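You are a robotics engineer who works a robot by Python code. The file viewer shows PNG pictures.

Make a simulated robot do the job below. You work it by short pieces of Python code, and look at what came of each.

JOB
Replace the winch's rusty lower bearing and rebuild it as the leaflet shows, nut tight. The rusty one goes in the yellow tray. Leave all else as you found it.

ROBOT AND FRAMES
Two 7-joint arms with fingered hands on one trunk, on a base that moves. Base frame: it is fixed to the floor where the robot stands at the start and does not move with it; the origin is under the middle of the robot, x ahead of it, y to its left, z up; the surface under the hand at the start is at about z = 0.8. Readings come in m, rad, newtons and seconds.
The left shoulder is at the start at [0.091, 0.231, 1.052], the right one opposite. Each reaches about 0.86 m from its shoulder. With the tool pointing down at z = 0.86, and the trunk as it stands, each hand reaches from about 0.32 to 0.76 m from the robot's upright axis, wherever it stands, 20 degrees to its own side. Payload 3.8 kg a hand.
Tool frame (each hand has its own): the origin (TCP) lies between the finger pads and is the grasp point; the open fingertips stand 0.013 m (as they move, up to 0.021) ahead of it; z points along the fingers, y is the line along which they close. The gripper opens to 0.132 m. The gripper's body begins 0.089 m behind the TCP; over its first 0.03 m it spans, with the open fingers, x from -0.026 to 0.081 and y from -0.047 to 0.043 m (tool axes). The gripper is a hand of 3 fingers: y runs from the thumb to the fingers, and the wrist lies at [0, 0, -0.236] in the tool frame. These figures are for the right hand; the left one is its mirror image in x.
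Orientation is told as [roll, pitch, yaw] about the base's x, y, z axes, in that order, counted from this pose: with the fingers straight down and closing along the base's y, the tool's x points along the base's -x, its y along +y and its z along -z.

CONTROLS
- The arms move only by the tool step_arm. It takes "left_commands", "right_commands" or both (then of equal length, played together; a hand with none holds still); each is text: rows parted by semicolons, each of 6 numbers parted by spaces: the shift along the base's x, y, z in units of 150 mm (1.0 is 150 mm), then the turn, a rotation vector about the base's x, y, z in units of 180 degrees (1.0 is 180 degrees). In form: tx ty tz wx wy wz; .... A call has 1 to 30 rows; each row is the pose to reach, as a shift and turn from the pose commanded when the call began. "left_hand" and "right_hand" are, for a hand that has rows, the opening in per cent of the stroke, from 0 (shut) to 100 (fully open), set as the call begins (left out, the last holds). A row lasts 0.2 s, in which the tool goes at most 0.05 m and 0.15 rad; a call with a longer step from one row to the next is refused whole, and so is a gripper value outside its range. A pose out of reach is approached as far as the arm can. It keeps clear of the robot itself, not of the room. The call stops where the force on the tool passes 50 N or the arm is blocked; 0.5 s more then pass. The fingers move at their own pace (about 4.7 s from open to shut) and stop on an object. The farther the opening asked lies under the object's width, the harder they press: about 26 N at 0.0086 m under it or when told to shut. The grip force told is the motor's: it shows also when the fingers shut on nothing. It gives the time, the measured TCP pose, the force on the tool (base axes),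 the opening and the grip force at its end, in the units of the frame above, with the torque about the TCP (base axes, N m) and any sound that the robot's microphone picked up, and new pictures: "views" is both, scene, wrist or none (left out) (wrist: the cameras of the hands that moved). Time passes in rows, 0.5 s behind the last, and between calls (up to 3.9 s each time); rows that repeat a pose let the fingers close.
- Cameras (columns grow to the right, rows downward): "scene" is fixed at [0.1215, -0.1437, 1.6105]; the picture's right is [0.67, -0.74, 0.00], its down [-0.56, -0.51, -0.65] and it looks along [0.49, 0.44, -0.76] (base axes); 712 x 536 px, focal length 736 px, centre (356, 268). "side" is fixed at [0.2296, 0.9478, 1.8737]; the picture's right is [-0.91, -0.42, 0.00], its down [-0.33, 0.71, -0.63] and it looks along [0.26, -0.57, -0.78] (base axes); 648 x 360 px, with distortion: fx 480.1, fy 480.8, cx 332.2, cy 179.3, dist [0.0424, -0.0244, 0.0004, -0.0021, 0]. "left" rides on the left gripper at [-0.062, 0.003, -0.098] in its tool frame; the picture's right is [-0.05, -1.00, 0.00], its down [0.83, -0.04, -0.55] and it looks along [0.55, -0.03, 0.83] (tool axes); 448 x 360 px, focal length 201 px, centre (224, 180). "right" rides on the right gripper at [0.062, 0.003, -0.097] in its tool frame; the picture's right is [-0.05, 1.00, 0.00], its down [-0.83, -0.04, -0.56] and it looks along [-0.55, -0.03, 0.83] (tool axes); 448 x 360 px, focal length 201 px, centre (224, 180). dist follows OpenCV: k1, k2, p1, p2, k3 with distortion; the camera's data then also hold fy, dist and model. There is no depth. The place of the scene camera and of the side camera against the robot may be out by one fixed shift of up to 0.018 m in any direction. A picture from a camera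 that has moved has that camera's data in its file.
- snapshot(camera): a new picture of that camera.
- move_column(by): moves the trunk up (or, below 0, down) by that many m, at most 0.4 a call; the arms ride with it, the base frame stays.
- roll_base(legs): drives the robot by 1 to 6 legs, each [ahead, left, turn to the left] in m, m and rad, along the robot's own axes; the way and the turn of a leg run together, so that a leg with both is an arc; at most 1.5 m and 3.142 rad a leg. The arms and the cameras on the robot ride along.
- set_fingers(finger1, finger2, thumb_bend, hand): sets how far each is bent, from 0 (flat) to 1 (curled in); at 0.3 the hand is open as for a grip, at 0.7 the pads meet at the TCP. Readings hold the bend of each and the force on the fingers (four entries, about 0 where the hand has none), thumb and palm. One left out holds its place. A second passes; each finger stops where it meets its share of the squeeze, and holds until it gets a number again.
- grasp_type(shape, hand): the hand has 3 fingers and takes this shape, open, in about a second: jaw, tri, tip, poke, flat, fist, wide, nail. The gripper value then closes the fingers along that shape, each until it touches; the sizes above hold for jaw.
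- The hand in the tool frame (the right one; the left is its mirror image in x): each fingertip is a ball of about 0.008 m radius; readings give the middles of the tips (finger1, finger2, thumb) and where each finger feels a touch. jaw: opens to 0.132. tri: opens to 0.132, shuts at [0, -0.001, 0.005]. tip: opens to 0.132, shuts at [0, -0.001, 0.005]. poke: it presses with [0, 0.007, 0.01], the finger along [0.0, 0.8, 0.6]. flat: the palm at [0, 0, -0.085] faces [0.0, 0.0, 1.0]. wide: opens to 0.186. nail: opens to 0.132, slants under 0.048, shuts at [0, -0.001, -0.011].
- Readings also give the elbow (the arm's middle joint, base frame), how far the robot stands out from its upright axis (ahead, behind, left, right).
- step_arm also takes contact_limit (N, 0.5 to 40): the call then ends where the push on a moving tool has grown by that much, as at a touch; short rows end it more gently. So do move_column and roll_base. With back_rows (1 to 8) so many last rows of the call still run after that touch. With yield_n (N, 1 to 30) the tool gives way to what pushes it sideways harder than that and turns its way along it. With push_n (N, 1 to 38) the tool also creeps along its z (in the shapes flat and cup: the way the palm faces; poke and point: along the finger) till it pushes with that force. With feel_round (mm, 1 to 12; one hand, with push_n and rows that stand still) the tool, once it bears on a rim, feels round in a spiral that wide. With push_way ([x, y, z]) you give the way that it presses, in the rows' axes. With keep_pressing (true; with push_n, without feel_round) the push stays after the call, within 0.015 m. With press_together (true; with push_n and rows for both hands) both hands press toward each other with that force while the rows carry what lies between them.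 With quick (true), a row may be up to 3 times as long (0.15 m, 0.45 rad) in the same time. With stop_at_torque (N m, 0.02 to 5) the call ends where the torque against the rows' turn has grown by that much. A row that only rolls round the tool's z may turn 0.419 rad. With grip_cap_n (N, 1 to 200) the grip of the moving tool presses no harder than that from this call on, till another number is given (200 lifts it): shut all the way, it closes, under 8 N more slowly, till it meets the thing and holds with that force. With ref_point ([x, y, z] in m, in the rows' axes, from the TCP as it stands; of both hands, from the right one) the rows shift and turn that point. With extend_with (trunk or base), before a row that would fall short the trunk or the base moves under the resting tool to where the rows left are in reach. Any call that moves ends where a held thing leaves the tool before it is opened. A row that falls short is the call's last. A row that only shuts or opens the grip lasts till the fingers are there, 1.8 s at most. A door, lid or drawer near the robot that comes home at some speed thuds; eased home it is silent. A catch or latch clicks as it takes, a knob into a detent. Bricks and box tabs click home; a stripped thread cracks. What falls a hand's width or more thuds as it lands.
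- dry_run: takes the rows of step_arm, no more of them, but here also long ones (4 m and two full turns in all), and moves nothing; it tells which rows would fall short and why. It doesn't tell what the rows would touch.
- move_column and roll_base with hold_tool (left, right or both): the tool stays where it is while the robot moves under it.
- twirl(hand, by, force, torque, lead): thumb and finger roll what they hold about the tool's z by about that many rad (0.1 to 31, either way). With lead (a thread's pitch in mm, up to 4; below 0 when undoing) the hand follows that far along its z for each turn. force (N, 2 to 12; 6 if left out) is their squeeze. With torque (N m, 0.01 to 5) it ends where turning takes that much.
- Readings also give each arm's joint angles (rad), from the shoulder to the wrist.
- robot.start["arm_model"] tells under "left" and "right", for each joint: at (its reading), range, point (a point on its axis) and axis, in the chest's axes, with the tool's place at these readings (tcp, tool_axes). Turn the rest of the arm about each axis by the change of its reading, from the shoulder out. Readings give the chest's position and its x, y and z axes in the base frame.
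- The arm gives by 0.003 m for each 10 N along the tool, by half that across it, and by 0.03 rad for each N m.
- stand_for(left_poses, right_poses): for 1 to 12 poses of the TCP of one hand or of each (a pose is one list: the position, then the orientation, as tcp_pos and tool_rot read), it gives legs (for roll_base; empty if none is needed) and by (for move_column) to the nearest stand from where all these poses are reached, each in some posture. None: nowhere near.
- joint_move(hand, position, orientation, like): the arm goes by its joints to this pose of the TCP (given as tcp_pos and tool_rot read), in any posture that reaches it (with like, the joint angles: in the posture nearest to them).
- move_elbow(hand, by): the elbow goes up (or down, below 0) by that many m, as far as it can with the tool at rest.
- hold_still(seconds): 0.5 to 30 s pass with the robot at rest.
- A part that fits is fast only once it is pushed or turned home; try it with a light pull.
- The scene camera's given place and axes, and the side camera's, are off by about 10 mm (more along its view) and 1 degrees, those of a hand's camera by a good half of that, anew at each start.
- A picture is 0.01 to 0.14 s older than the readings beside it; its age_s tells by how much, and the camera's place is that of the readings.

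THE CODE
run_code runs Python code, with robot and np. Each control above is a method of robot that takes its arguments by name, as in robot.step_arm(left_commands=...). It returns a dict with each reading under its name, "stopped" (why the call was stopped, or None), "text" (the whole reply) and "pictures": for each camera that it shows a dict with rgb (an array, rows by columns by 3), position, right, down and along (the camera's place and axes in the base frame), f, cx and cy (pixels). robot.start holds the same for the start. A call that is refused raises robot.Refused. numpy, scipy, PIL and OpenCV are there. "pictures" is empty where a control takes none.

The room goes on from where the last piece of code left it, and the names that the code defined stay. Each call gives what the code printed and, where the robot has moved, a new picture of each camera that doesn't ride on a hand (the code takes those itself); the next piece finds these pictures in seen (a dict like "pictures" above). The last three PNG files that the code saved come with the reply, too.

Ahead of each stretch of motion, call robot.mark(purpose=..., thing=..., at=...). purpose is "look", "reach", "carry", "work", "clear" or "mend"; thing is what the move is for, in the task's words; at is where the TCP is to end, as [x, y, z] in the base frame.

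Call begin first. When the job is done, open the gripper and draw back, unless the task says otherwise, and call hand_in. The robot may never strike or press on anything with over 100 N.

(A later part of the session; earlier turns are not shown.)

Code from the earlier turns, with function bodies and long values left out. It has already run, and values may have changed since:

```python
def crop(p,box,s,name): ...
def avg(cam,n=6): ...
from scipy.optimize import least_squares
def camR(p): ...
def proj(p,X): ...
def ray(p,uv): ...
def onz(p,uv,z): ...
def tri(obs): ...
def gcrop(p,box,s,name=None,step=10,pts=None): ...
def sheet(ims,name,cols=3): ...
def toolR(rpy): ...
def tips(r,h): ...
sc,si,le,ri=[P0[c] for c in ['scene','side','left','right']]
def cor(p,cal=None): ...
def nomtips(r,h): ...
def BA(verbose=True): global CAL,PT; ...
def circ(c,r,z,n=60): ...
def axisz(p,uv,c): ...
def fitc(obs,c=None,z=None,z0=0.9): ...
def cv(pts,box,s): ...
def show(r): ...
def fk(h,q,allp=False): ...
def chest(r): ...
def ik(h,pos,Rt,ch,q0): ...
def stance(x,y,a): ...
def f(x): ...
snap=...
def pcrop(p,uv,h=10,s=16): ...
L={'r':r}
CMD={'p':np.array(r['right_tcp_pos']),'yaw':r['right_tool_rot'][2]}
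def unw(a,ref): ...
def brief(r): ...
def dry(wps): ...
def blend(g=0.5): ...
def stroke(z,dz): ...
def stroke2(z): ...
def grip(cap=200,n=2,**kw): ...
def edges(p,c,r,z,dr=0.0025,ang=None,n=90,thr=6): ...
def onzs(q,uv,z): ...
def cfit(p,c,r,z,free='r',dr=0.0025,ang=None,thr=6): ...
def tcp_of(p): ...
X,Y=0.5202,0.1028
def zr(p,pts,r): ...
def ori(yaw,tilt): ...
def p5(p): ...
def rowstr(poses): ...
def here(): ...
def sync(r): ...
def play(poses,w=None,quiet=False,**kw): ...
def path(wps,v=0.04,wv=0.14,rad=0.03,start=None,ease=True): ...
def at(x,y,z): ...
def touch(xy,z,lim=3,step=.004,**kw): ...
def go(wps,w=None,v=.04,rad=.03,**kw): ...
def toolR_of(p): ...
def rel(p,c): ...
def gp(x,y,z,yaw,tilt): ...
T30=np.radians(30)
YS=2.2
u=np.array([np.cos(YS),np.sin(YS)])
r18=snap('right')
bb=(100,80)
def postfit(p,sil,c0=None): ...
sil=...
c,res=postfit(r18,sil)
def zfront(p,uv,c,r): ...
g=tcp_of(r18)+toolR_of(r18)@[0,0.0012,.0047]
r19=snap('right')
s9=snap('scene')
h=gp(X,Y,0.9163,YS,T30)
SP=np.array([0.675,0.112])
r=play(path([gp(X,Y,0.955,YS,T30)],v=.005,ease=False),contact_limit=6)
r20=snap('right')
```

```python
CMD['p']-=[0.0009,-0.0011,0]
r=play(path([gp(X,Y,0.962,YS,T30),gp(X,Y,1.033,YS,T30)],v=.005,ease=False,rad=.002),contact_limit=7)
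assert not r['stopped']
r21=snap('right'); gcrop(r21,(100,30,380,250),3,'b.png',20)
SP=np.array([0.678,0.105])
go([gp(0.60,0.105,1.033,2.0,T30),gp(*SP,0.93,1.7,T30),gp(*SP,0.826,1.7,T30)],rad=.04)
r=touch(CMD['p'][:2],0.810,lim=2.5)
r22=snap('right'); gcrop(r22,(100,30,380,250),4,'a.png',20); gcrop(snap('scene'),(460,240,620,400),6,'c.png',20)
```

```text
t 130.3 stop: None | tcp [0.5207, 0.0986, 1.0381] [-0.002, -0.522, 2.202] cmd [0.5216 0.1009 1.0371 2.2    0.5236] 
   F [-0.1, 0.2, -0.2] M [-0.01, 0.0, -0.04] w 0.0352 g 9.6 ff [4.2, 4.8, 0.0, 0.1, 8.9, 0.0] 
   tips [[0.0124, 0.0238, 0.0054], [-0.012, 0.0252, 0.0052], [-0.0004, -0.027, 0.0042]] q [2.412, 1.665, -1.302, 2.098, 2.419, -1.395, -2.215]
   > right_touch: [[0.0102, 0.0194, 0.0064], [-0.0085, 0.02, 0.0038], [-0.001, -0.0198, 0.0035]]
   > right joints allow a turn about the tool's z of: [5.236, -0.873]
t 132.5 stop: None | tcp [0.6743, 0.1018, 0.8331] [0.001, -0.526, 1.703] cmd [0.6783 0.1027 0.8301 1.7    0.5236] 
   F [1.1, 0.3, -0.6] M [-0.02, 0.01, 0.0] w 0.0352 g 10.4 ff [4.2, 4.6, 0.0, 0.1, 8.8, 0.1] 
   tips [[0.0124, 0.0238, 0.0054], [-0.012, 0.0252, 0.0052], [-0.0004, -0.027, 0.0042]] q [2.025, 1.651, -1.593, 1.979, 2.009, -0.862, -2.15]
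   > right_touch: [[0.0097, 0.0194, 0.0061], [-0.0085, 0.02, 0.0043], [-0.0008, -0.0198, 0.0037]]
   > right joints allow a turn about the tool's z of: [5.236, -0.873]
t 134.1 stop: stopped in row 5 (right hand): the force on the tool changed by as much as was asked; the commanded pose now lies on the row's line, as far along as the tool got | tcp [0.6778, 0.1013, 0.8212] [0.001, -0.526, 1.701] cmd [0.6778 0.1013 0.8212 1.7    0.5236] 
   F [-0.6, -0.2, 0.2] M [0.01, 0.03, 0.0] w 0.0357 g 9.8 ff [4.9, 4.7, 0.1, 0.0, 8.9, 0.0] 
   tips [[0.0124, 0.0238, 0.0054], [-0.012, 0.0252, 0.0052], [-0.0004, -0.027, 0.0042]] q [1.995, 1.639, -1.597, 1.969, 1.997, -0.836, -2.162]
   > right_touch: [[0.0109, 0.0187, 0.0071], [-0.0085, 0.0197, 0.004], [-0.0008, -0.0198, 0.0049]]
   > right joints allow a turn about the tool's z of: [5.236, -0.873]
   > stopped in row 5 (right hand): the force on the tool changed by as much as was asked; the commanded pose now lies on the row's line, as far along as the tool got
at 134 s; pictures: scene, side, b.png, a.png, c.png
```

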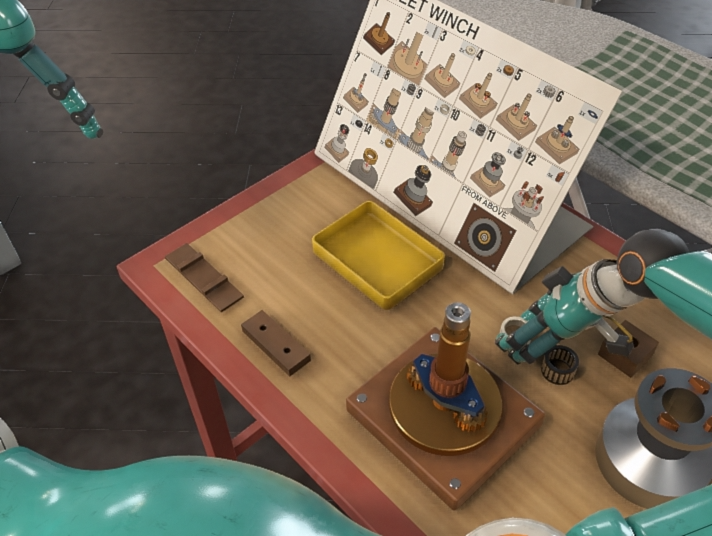

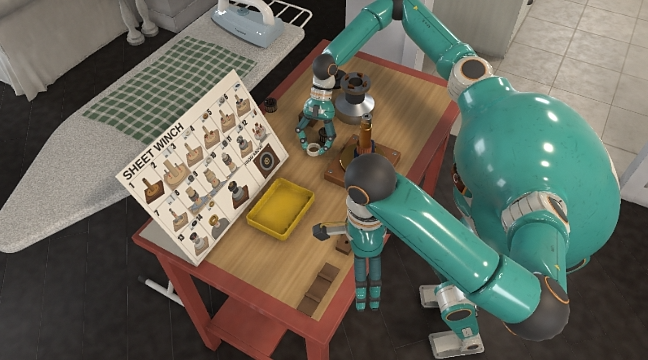

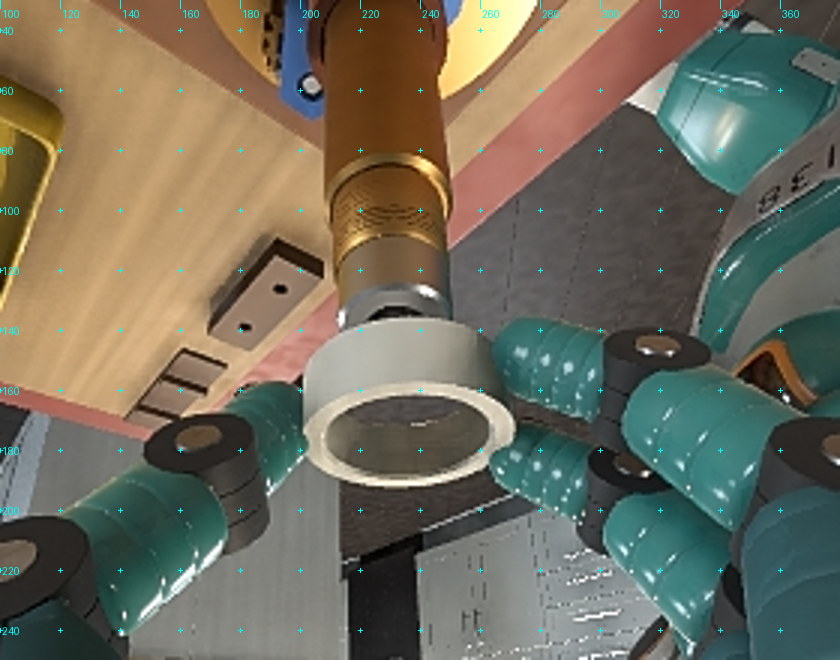

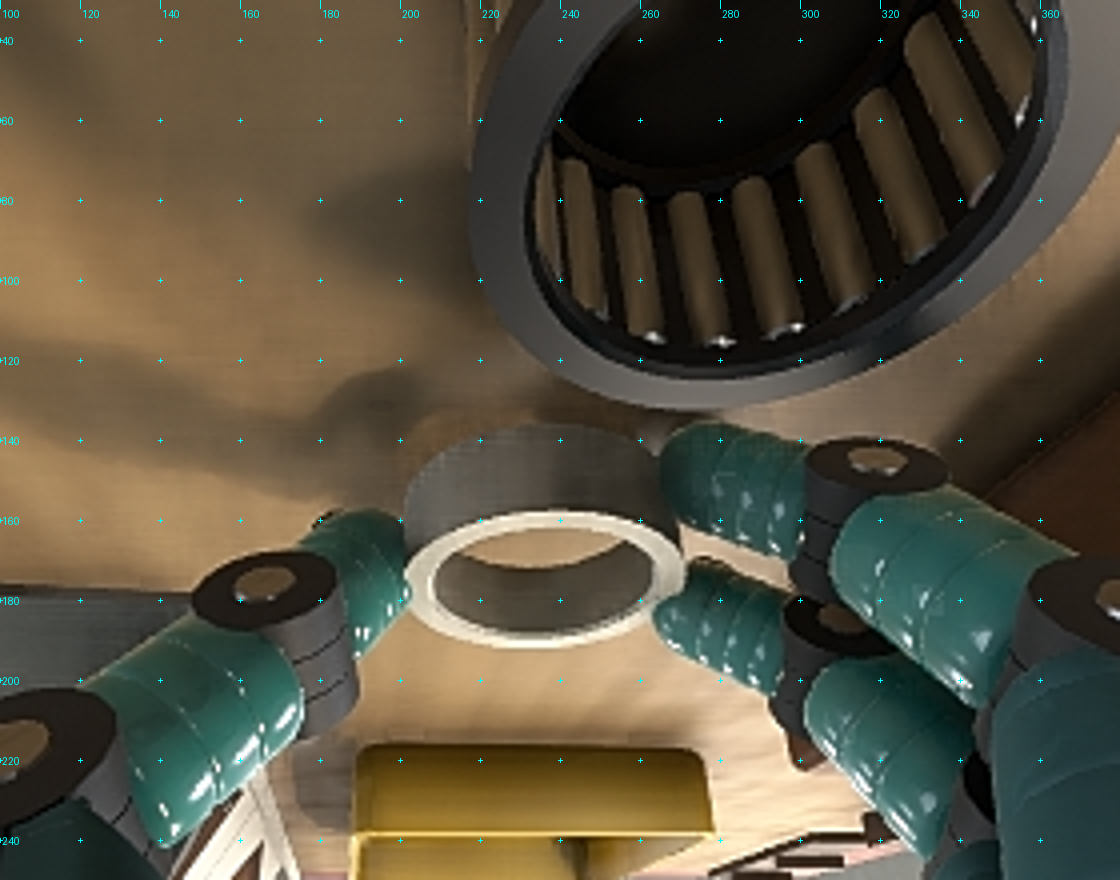

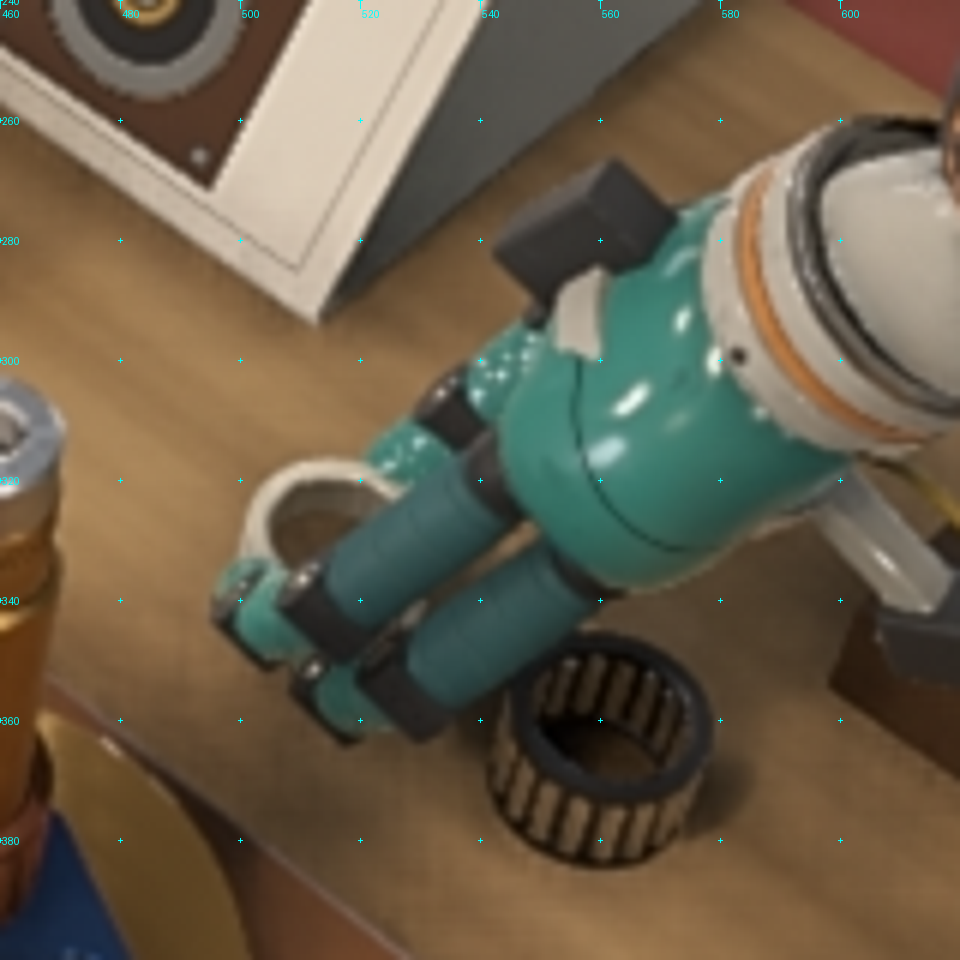

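```python
robot.mark(purpose='clear',thing='spacer',at=[*SP,0.88])
play([here()+[0,0,-.001,0,0]],w=0.058); blend(.6); psp=snap('right')
T34=np.radians(34)
robot.mark(purpose='reach',thing='rusty lower bearing',at=list(gp(X,Y,0.897,YS,T34)[:3]))
go([at(*CMD['p'][:2],0.885),gp(*(np.array([X,Y])-0.075*u),0.935,YS,T34),gp(X,Y,0.92,YS,T34)],w=0.066,v=.03,rad=.02)
r23=snap('right'); gcrop(r23,(100,60,380,360),4,'a.png',20,np.vstack([proj(cor(r23),circ((X,Y),.021,z,90)) for z in (.878,.9065)]+[proj(cor(r23),circ((X,Y),.016,.9752,90))])); s9=snap('scene'); gcrop(s9,(380,240,600,460),5,'b.png',20)
def gc(p): return tcp_of(p)+toolR_of(p)@[0,0.0012,.0047]
print(gc(r23),cfit(r23,(X,Y),.021,.878,'n',ang=[(-75,75)]))
```

```text
t 134.7 stop: None | tcp [0.6783, 0.1017, 0.8203] [0.001, -0.526, 1.701] cmd [0.6778 0.1013 0.8202 1.7    0.5236] 
   F [0.2, 1.2, 2.8] M [0.01, 0.0, -0.02] w 0.039 g 0.0 ff [2.5, 0.1, 0.1, 0.1, 0.5, 0.0] 
   tips [[0.012, 0.0244, 0.0044], [-0.0122, 0.0272, 0.0051], [-0.0001, -0.0298, 0.0038]] q [1.991, 1.641, -1.597, 1.967, 2.0, -0.836, -2.166]
   > right_touch: [[0.0147, 0.0232, 0.0117], -, [-0.001, -0.0212, 0.0047]]
   > right joints allow a turn about the tool's z of: [5.236, -0.873]
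t 137.5 stop: None | tcp [0.5196, 0.1002, 0.9216] [0.004, -0.594, 2.197] cmd [0.5217 0.1007 0.9239 2.2    0.5934] 
   F [0.4, -0.1, -0.5] M [0.0, 0.01, 0.03] w 0.0654 g 0.0 ff [0.1, 0.0, 0.1, 0.0, 0.0, 0.0] 
   tips [[0.0114, 0.0408, 0.0052], [-0.0126, 0.0417, 0.0049], [-0.0001, -0.0421, 0.0044]] q [2.161, 1.74, -1.435, 2.279, 2.276, -1.065, -2.372]
   > right joints allow a turn about the tool's z of: [5.411, -0.524]
[0.5182 0.1021 0.9171] [ 0.519   0.1027  0.878   0.021   0.0723 35.    ]
at 138 s; pictures: scene, side, a.png, b.png
```

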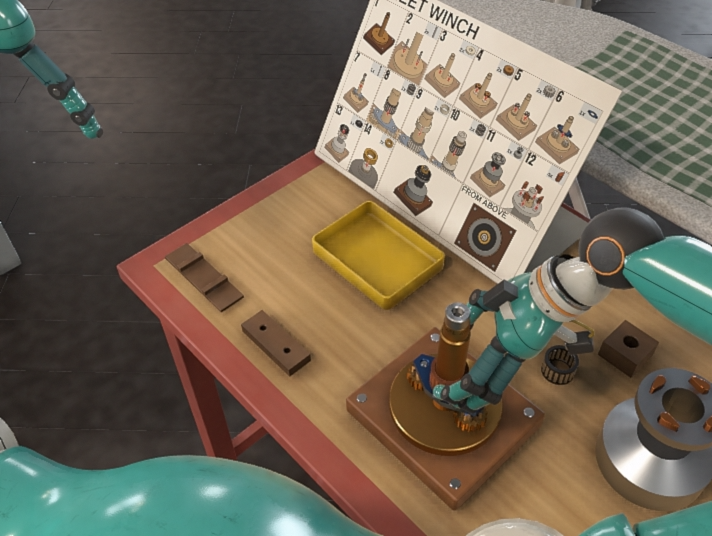

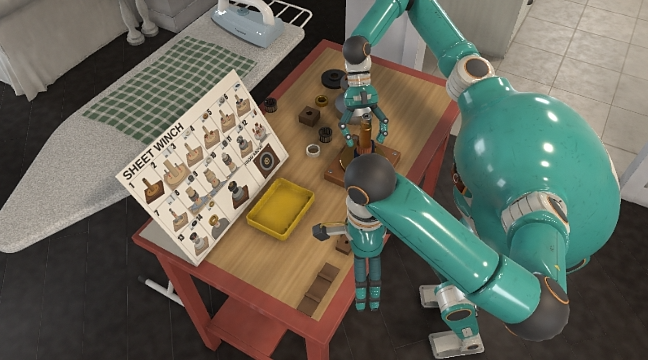

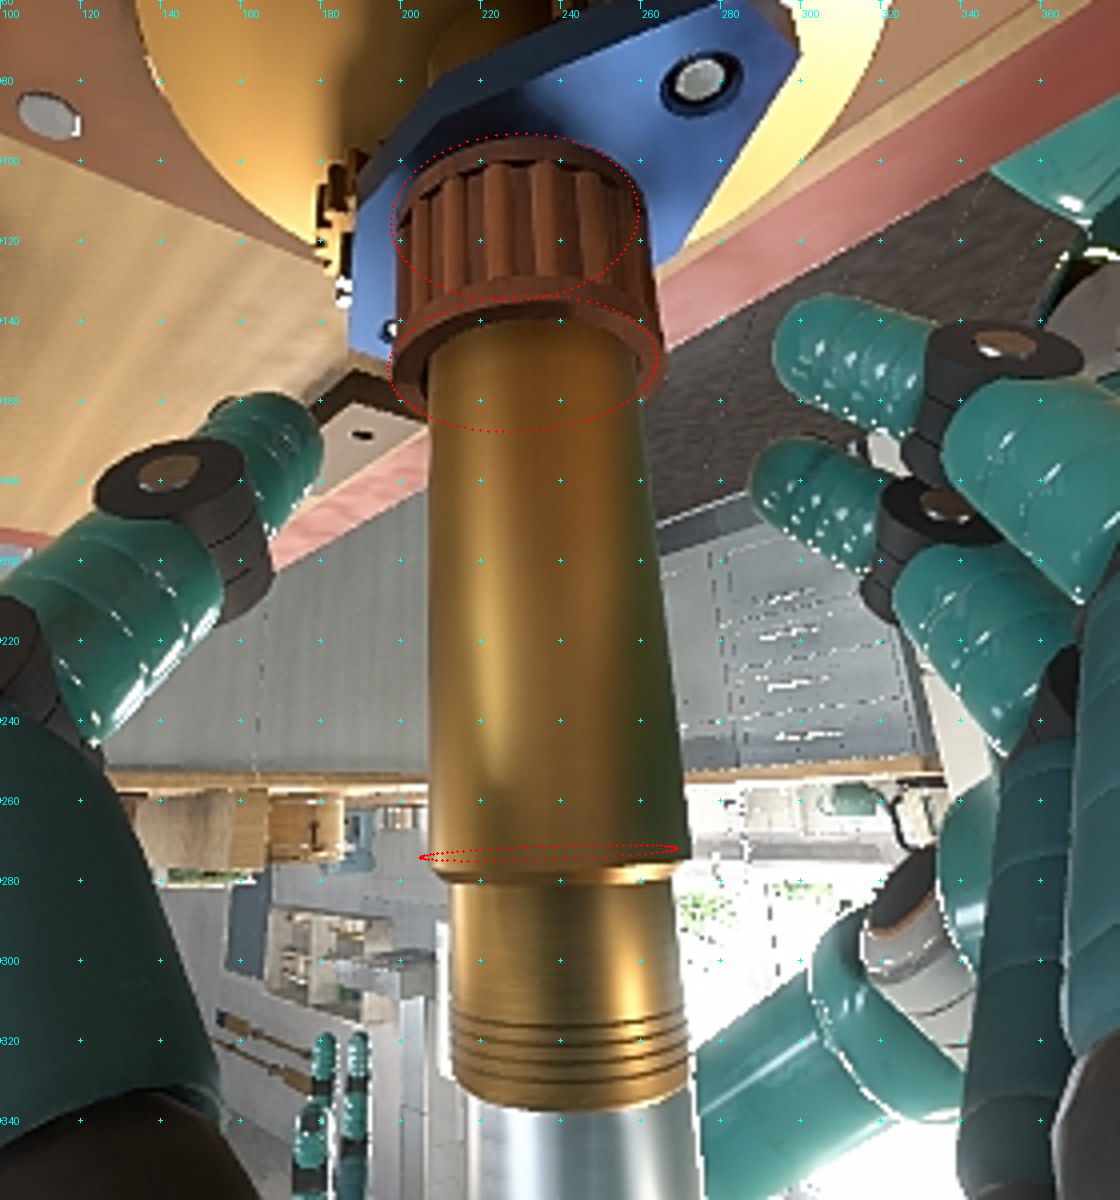

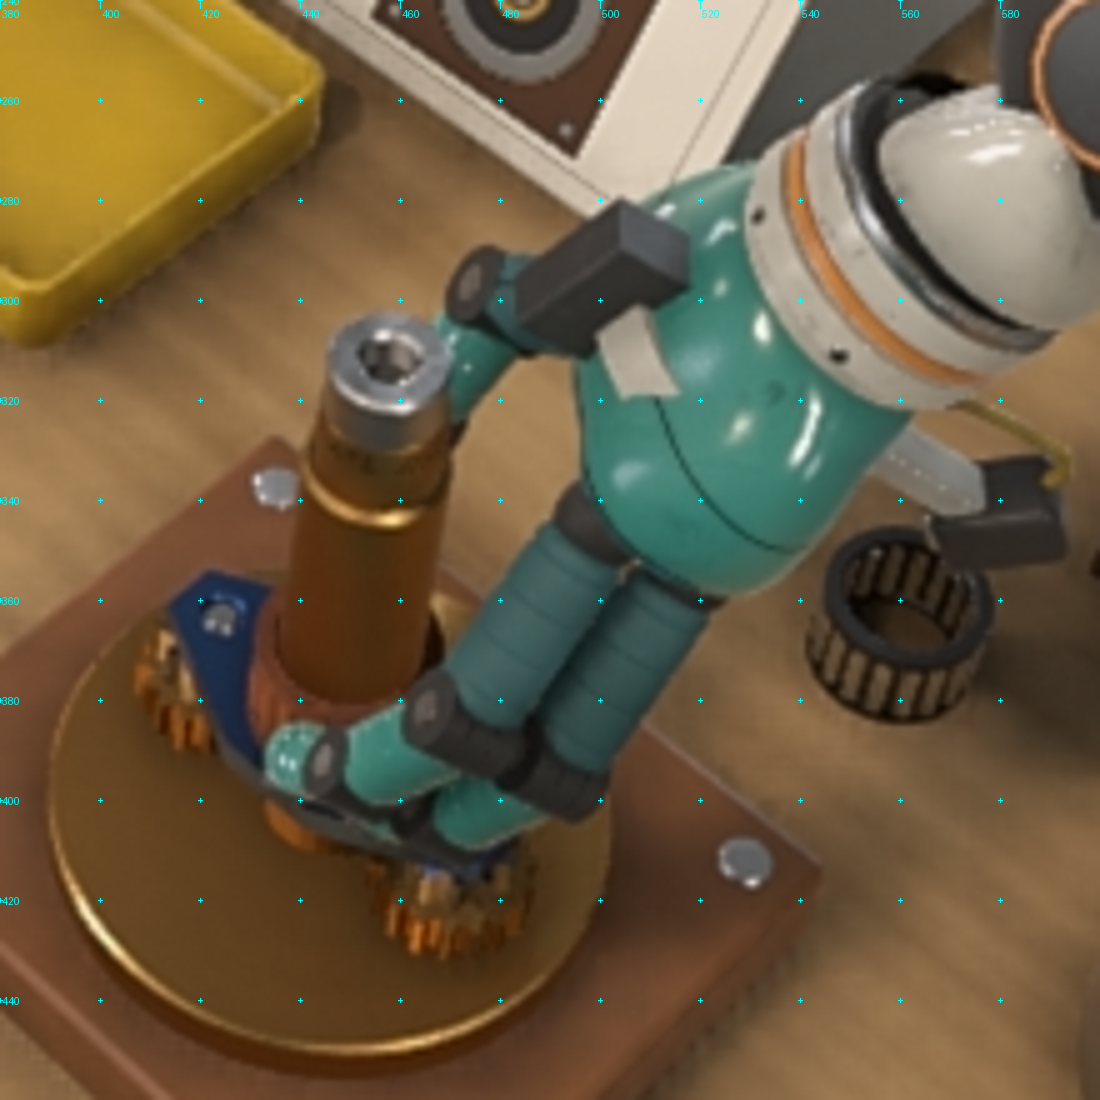

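```python
CMD['p']=gp(X-0.0006,Y-0.0004,0.9163,YS,T34)[:3]
h=gp(X,Y,0.898,YS,T34)
play(path([h],v=.010),w=0.052)
r=play([h]*4,w=0,grip_cap_n=12)
if min(r['right_finger forces'][0],r['right_finger forces'][4])<2: r=play([h]*3)
assert r['right_finger forces'][4]>3
r24=snap('right'); gcrop(r24,(100,60,380,360),3,'b.png',20); print(gc(r24),cfit(r24,(X,Y),.021,.878,'n',ang=[(-75,75)]))
TRAY=np.array([0.664,0.325])
robot.mark(purpose='carry',thing='rusty lower bearing',at=[*TRAY,0.826])
r=play(path([gp(X+.0003,Y-.0004,0.955,YS,T34)],v=.005,ease=False),contact_limit=7)
r25=snap('right'); gcrop(r25,(100,30,380,310),4,'a.png',20)
```

```text
t 138.6 stop: None | tcp [0.5216, 0.1015, 0.905] [0.003, -0.596, 2.195] cmd [0.5217 0.1007 0.9019 2.2    0.5934] 
   F [0.2, 0.1, -0.3] M [0.01, 0.0, -0.03] w 0.0517 g 0.1 ff [0.1, 0.0, 0.0, 0.0, 0.1, 0.0] 
   tips [[0.0122, 0.0341, 0.0048], [-0.0115, 0.0344, 0.0058], [0.0001, -0.0347, 0.0038]] q [2.121, 1.73, -1.449, 2.285, 2.243, -1.025, -2.384]
   > right joints allow a turn about the tool's z of: [5.411, -0.524]
t 140.4 stop: None | tcp [0.5215, 0.1015, 0.9051] [0.002, -0.595, 2.195] cmd [0.5217 0.1007 0.9019 2.2    0.5934] 
   F [-0.1, 0.4, 0.7] M [0.0, 0.03, -0.02] w 0.036 g 12.1 ff [5.4, 5.2, 0.0, 0.0, 10.5, 0.1] 
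   tips [[0.012, 0.0257, 0.0048], [-0.0119, 0.0253, 0.005], [-0.0004, -0.0261, 0.0043]] q [2.121, 1.73, -1.449, 2.285, 2.241, -1.025, -2.382]
   > right_mean force: [-0.18, 0.01, -0.08]
   > right_touch: [[0.0102, 0.0211, 0.006], [-0.0093, 0.0198, 0.0039], [-0.0011, -0.0207, 0.0038]]
   > right joints allow a turn about the tool's z of: [5.411, -0.524]
[0.5195 0.1046 0.8995] [ 0.5188  0.1033  0.878   0.021   0.1086 36.    ]
t 143.3 stop: None | tcp [0.5218, 0.1013, 0.9605] [0.002, -0.595, 2.195] cmd [0.522  0.1003 0.9589 2.2    0.5934] 
   F [-1.7, 2.1, -1.4] M [-0.03, 0.02, -0.01] w 0.0356 g 12.6 ff [5.4, 5.9, 0.1, 0.1, 10.9, 0.0] 
   tips [[0.012, 0.0257, 0.0048], [-0.0119, 0.0253, 0.005], [-0.0004, -0.0261, 0.0043]] q [2.199, 1.737, -1.347, 2.231, 2.344, -1.162, -2.337]
   > right_touch: [[0.0098, 0.0203, 0.0052], [-0.0086, 0.0193, 0.0035], [-0.0013, -0.0197, 0.0042]]
   > right joints allow a turn about the tool's z of: [5.411, -0.698]
at 143 s; pictures: scene, side, b.png, a.png
```

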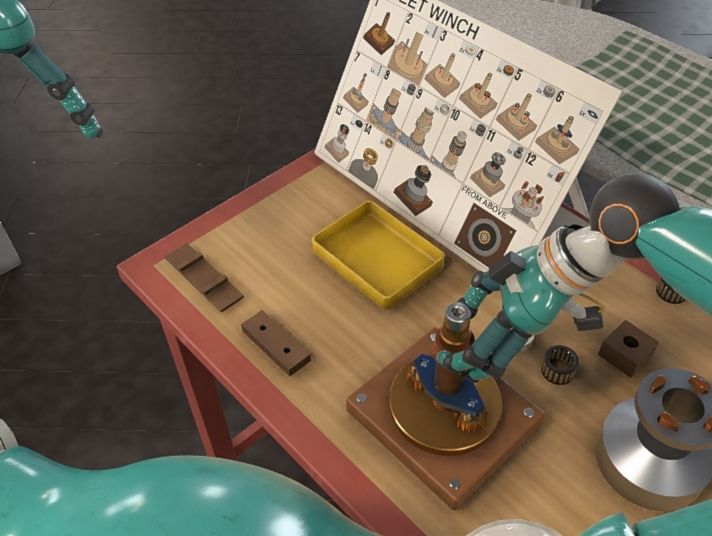

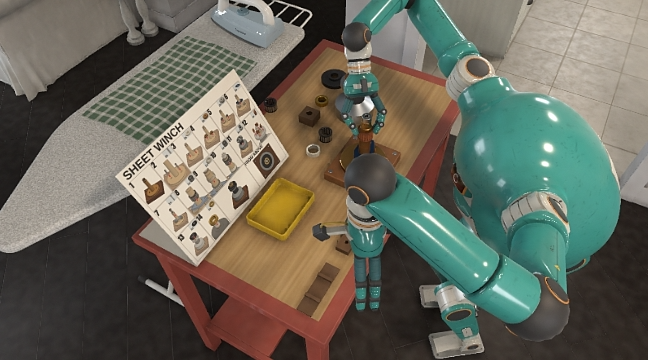

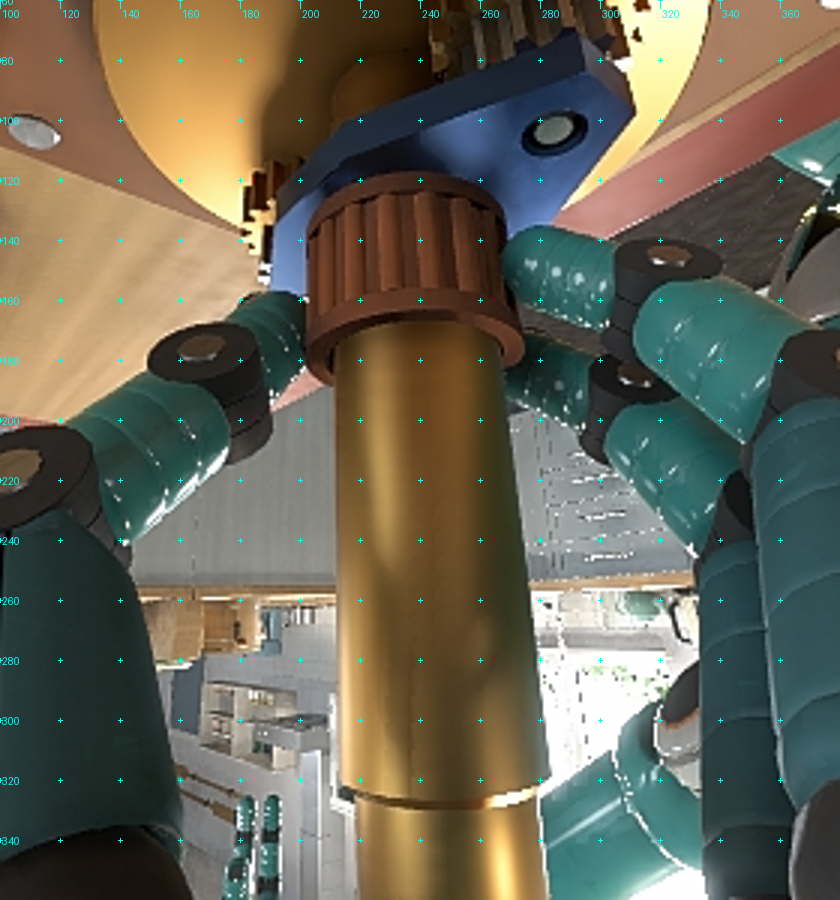

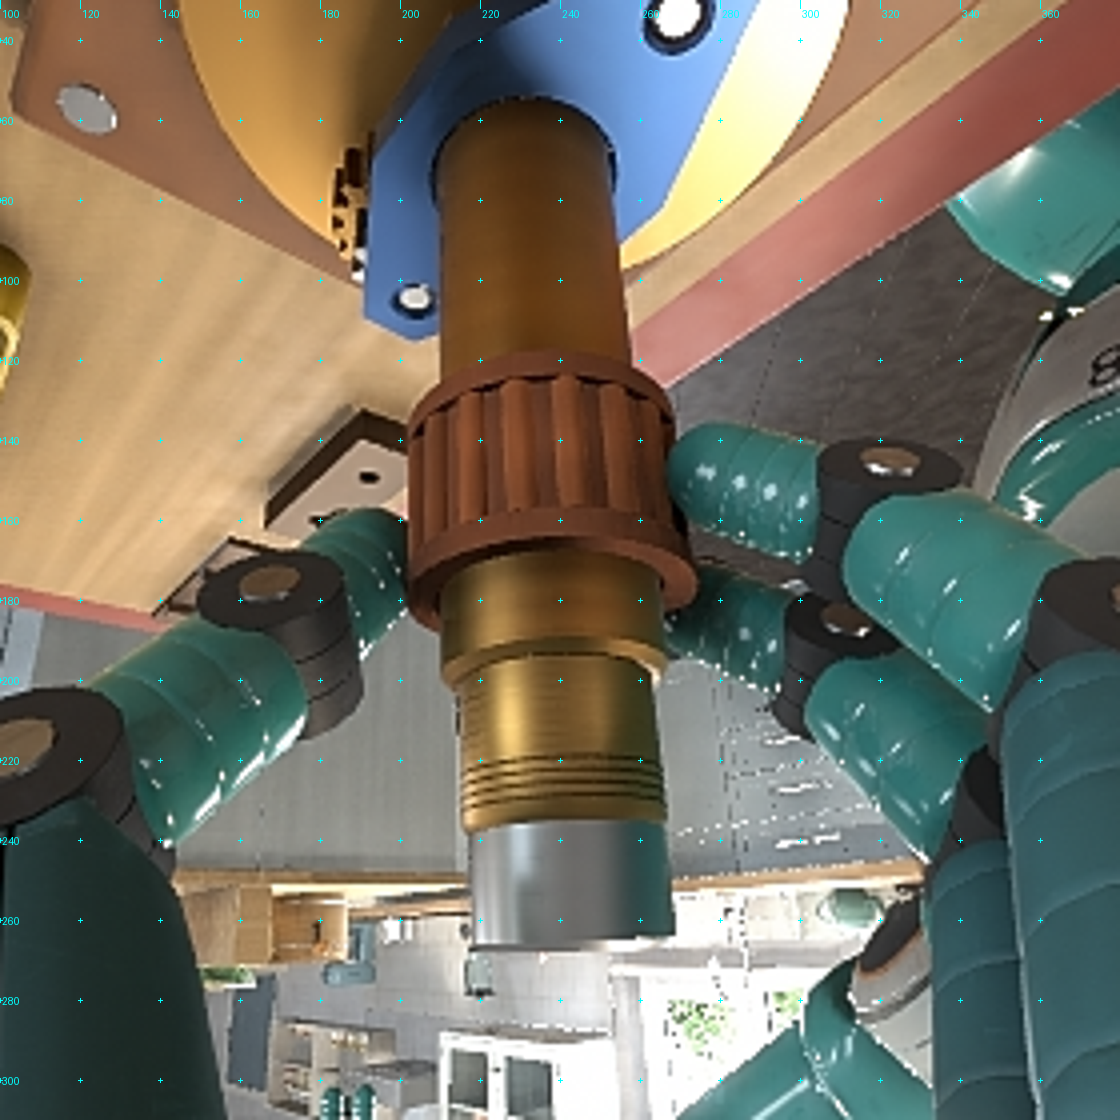

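```python
CMD['p']-=[-0.0004,0.0005,0]
r=play(path([gp(X+.0003,Y-.0004,0.962,YS,T34),gp(X,Y,1.043,YS,T34)],v=.005,ease=False,rad=.002),contact_limit=7)
assert not r['stopped']
r26=snap('right'); gcrop(r26,(100,30,380,250),3,'b.png',20)
for a,b in [((315,238),(283.5,235)),((369.5,202.5),(247,217.5)),((442.5,255.5),(279.5,178.5)),((386,297),(313.8,194))]: print(tri([(cor(sc),a),(cor(si),b)]))
TRAY=np.array([0.661,0.33])
go([gp(0.60,0.16,1.04,1.85,T34),gp(*TRAY,0.94,1.45,T34),gp(*TRAY,0.845,1.45,T34)],rad=.04)
r27=snap('right'); gcrop(r27,(0,0,448,360),2.5,'a.png',20); gcrop(snap('scene'),(290,160,490,330),5,'c.png',20)
```

```text
t 147.2 stop: None | tcp [0.5219, 0.1019, 1.0471] [0.002, -0.594, 2.195] cmd [0.5217 0.1007 1.0469 2.2    0.5934] 
   F [0.9, -0.3, -0.8] M [0.01, 0.01, -0.01] w 0.0356 g 11.9 ff [5.9, 5.2, 0.0, 0.0, 11.1, 0.1] 
   tips [[0.012, 0.0257, 0.0048], [-0.0119, 0.0253, 0.005], [-0.0004, -0.0261, 0.0043]] q [2.393, 1.689, -1.292, 2.079, 2.468, -1.363, -2.253]
   > right_touch: [[0.0103, 0.0205, 0.0057], [-0.0089, 0.0208, 0.0041], [-0.002, -0.0202, 0.003]]
   > right joints allow a turn about the tool's z of: [5.236, -0.698]
(array([0.6146, 0.4121, 0.8289]), [array([-0.9,  0.9]), array([-0.5, -0.5])])
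(array([0.7259, 0.4036, 0.8271]), [array([-0.1,  0.1]), array([-0., -0.])])
(array([0.711 , 0.2534, 0.8286]), [array([-0.2,  0.2]), array([-0.1, -0.1])])
(array([0.5999, 0.2634, 0.8296]), [array([-0.3,  0.3]), array([-0.1, -0.1])])
t 150.0 stop: None | tcp [0.6596, 0.3256, 0.849] [0.006, -0.594, 1.445] cmd [0.6607 0.3274 0.8489 1.45   0.5934] 
   F [-0.4, -0.2, 0.4] M [-0.01, -0.03, 0.0] w 0.0356 g 12.1 ff [5.6, 5.1, 0.0, 0.0, 11.1, 0.0] 
   tips [[0.012, 0.0257, 0.0048], [-0.0119, 0.0253, 0.005], [-0.0004, -0.0261, 0.0043]] q [2.215, 1.054, -1.658, 1.721, 1.66, -0.744, -1.344]
   > right_touch: [[0.0098, 0.0201, 0.0058], [-0.0087, 0.02, 0.0035], [-0.0006, -0.0201, 0.0037]]
   > right joints allow a turn about the tool's z of: [5.061, -1.571]
at 150 s; pictures: scene, side, b.png, a.png, c.png
```

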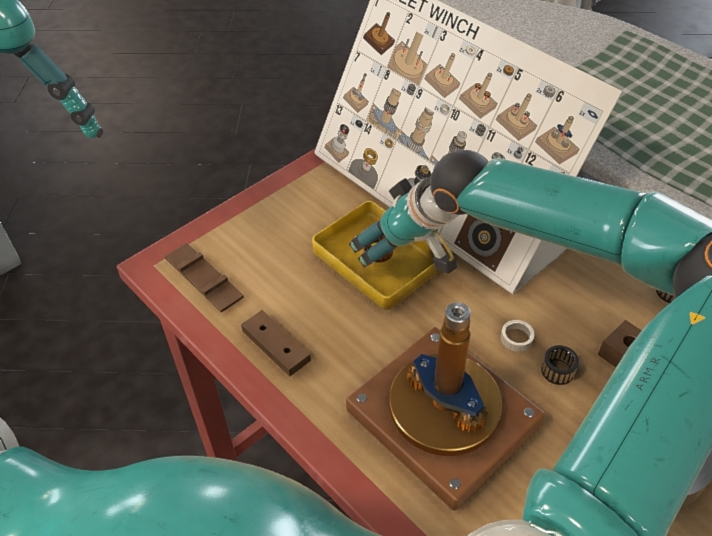

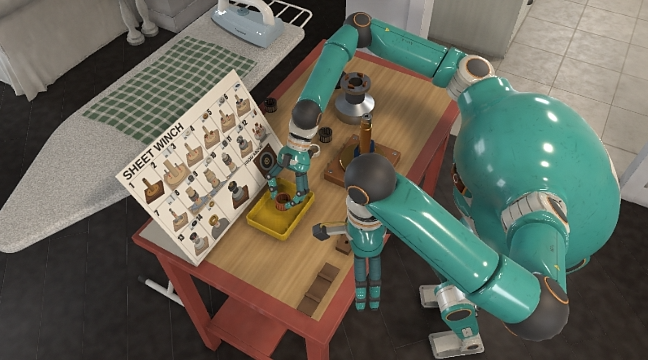

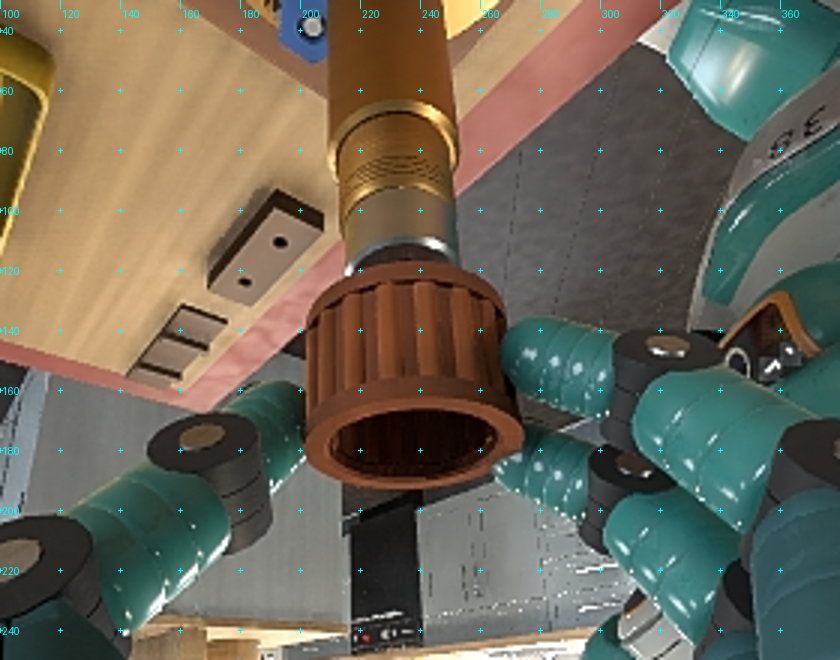

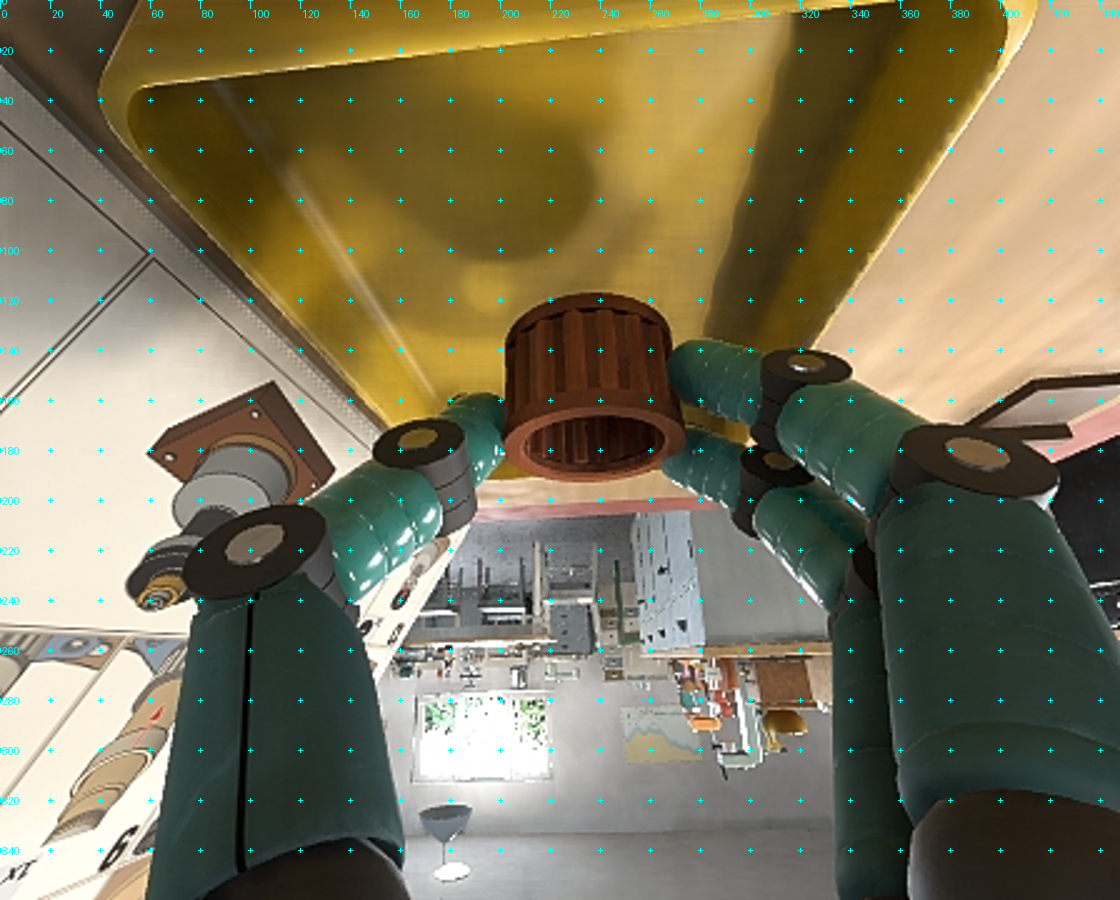

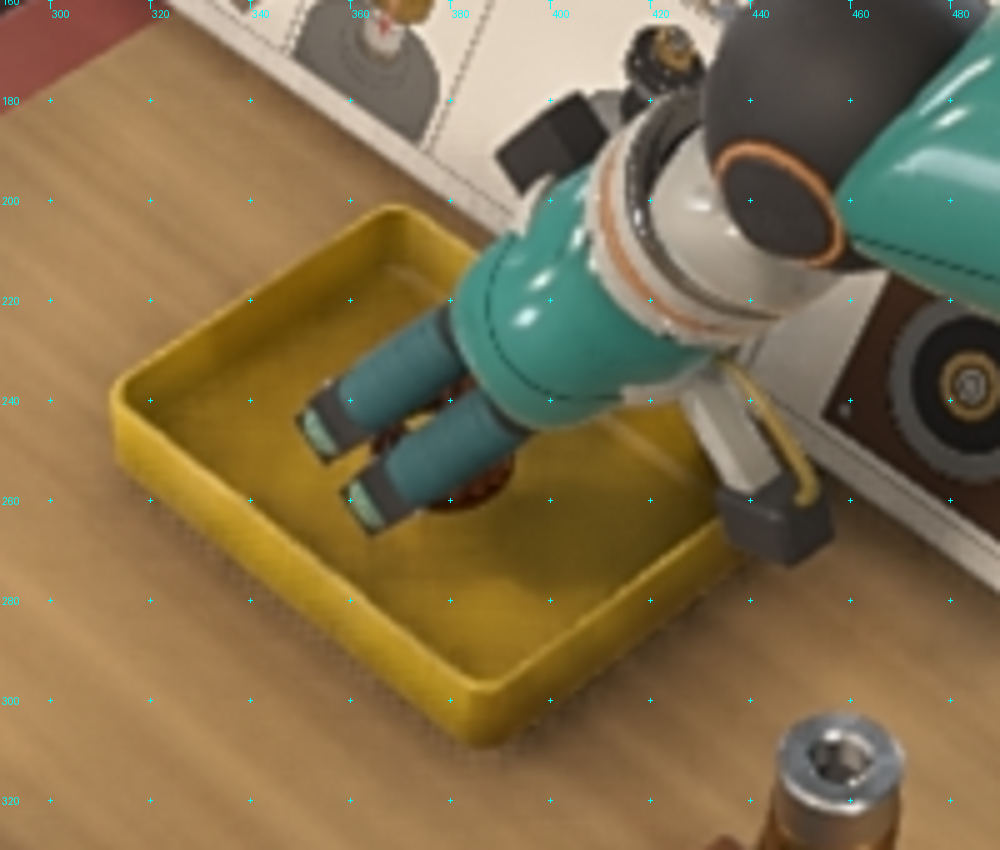

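```python
r=touch(CMD['p'][:2],0.822,lim=2.5)
print('touch z',r['right_tcp_pos'][2]); assert r['stopped'] and r['right_tcp_pos'][2]<0.836
robot.mark(purpose='clear',thing='rusty lower bearing',at=[*TRAY,0.9])
play([here()],w=0.052); blend(.6)
if L['r']['right_width']<0.048: play([here()]*2)
gcrop(snap('right'),(100,30,380,250),3,'b.png',20)
NB=PT['newb'][:2].copy(); YN=0.15
robot.mark(purpose='reach',thing='new bearing',at=list(gp(*NB,0.82,YN,T34)[:3]))
go([at(*CMD['p'][:2],0.92),gp(0.67,0.10,0.965,0.9,T34),gp(0.80,-0.015,0.93,0.25,T34),gp(*NB,0.86,YN,T34)],w=0.066,rad=.04)
r28=snap('right'); gcrop(r28,(100,30,380,250),4,'a.png',20,np.vstack([proj(cor(r28),circ(NB,.021,z,90)) for z in (.8,.828)])); print(gc(r28))
```

```text
t 152.0 stop: stopped in row 7 (right hand): the force on the tool changed by as much as was asked; the commanded pose now lies on the row's line, as far along as the tool got | tcp [0.6613, 0.3281, 0.8274] [0.005, -0.593, 1.446] cmd [0.6613 0.3281 0.8274 1.45   0.5934] 
   F [1.0, 0.1, 0.0] M [-0.01, -0.01, -0.01] w 0.0359 g 11.8 ff [6.3, 5.6, 0.1, 0.0, 12.0, 0.0] 
   tips [[0.012, 0.0257, 0.0048], [-0.0119, 0.0253, 0.005], [-0.0004, -0.0261, 0.0043]] q [2.171, 1.033, -1.662, 1.705, 1.62, -0.714, -1.335]
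   > right_touch: [[0.0101, 0.0199, 0.0058], [-0.009, 0.0201, 0.0038], [0.0004, -0.0198, 0.0043]]
   > right joints allow a turn about the tool's z of: [4.363, -1.571]
   > stopped in row 7 (right hand): the force on the tool changed by as much as was asked; the commanded pose now lies on the row's line, as far along as the tool got
touch z 0.8274
t 153.2 stop: None | tcp [0.6613, 0.3281, 0.8272] [0.005, -0.593, 1.446] cmd [0.6613 0.3281 0.8274 1.45   0.5934] 
   F [0.2, 0.1, 0.8] M [0.0, 0.01, -0.03] w 0.0517 g 0.1 ff [0.1, 0.1, 0.0, 0.0, 0.0, 0.1] 
   tips [[0.0115, 0.0332, 0.0047], [-0.0117, 0.0329, 0.0055], [0.0002, -0.0349, 0.0038]] q [2.171, 1.033, -1.662, 1.705, 1.62, -0.714, -1.335]
   > right_mean force: [0.11, -0.06, 0.38]
   > right joints allow a turn about the tool's z of: [4.363, -1.571]
t 157.1 stop: None | tcp [0.8849, -0.0123, 0.8641] [0.001, -0.59, 0.146] cmd [ 0.8868 -0.0145  0.8639  0.15    0.5934] 
   F [-0.7, -0.4, 0.2] M [0.01, 0.02, -0.04] w 0.0651 g 0.2 ff [0.0, 0.1, 0.0, 0.0, 0.0, 0.0] 
   tips [[0.0119, 0.0407, 0.0049], [-0.012, 0.0396, 0.0053], [0.0002, -0.0413, 0.0045]] q [2.231, 1.602, -1.81, 1.712, 1.292, -1.002, -0.476]
   > right joints allow a turn about the tool's z of: [3.491, -2.443]
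[ 0.8894 -0.0117  0.8595]
at 157 s; pictures: scene, side, b.png, a.png
```

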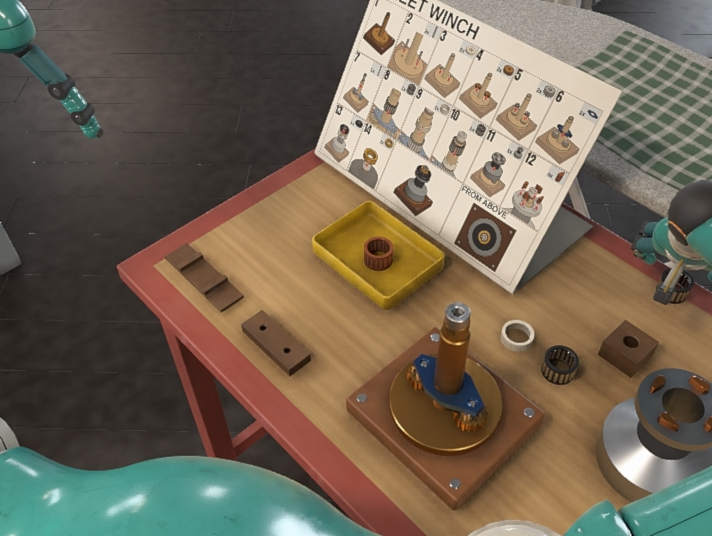

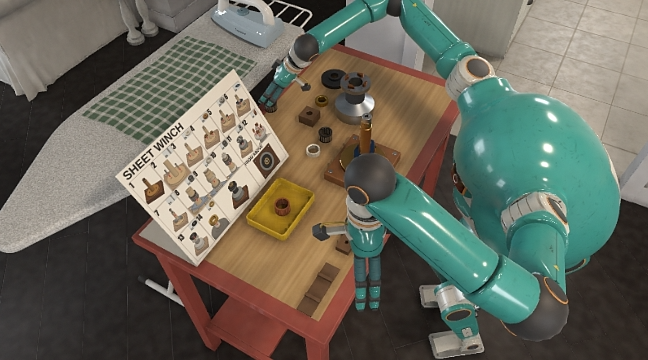

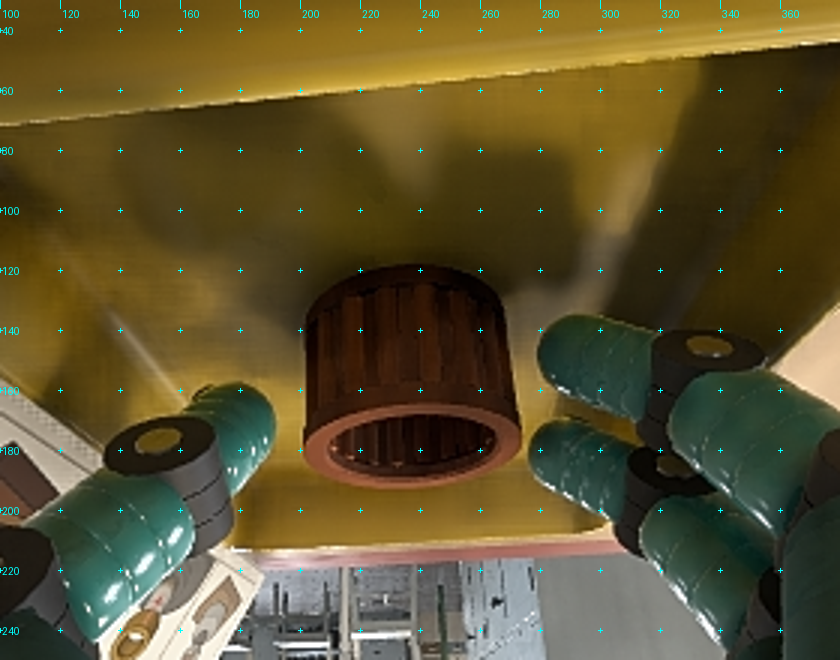

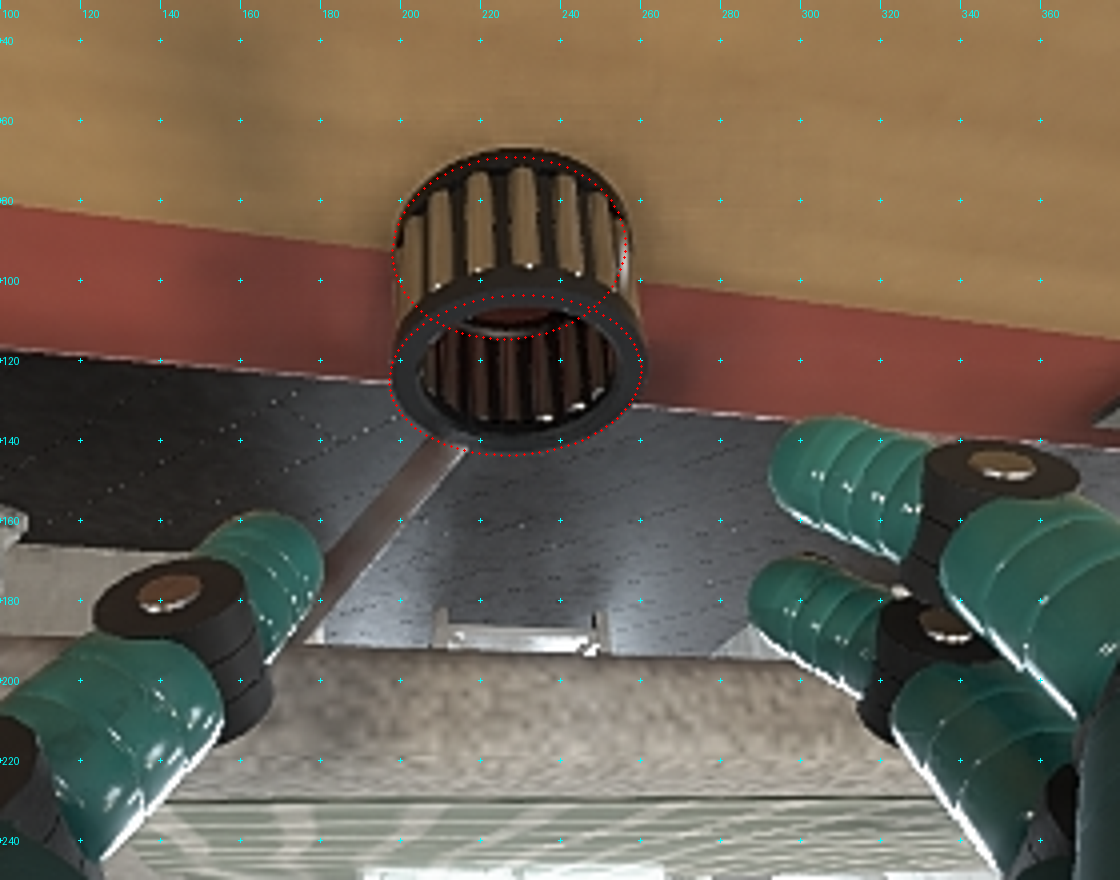

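```python
def ringfit(p,c,zb,h=0.028,r=0.021,dr=.0025,a1=70,a2=100,thr=4,skip=None):
    x=np.array([c[0],c[1],zb]); q=cor(p)
    for d in (dr,dr*.6,.001):
        u1=edges(p,x,r,x[2],d,[(-a1,a1)],thr=thr); u2=edges(p,x,r,x[2]+h,d,skip or [(-180,-a2),(a2,180)],thr=thr)
        def f(y): return np.concatenate([np.linalg.norm(onzs(q,u1,y[2])[:,:2]-y[:2],axis=1)-r,np.linalg.norm(onzs(q,u2,y[2]+h)[:,:2]-y[:2],axis=1)-r])*1000
        s=least_squares(f,x,loss='cauchy',f_scale=.3,x_scale=.001); x=s.x
    L['uv']=np.vstack([u1,u2]); return np.array([*x,np.median(np.abs(s.fun)),len(s.fun)])
g=gc(r27); a=ringfit(r27,g,g[2]-.0215,a2=75); print('rusty in hand',a,a[:3]-g); i1=gcrop(r27,(190,105,285,200),6,None,10,L['uv'])
g=gc(r28); a=ringfit(r28,NB,.80,a2=70); print('new',a,a[:3]-g); i2=gcrop(r28,(180,55,275,150),6,None,10,L['uv'])
sheet([i1,i2],'a.png',2)
s10=snap('scene',8); gcrop(s10,(380,290,600,460),5,'b.png',10)
```

```text
rusty in hand [ 0.6581  0.3279  0.8256  0.1092 57.    ] [-0.0014 -0.0014 -0.0207]
new [ 0.8872 -0.0137  0.8007  0.0918 84.    ] [-0.0021 -0.002  -0.0588]
at 157 s; pictures: a.png, b.png
```

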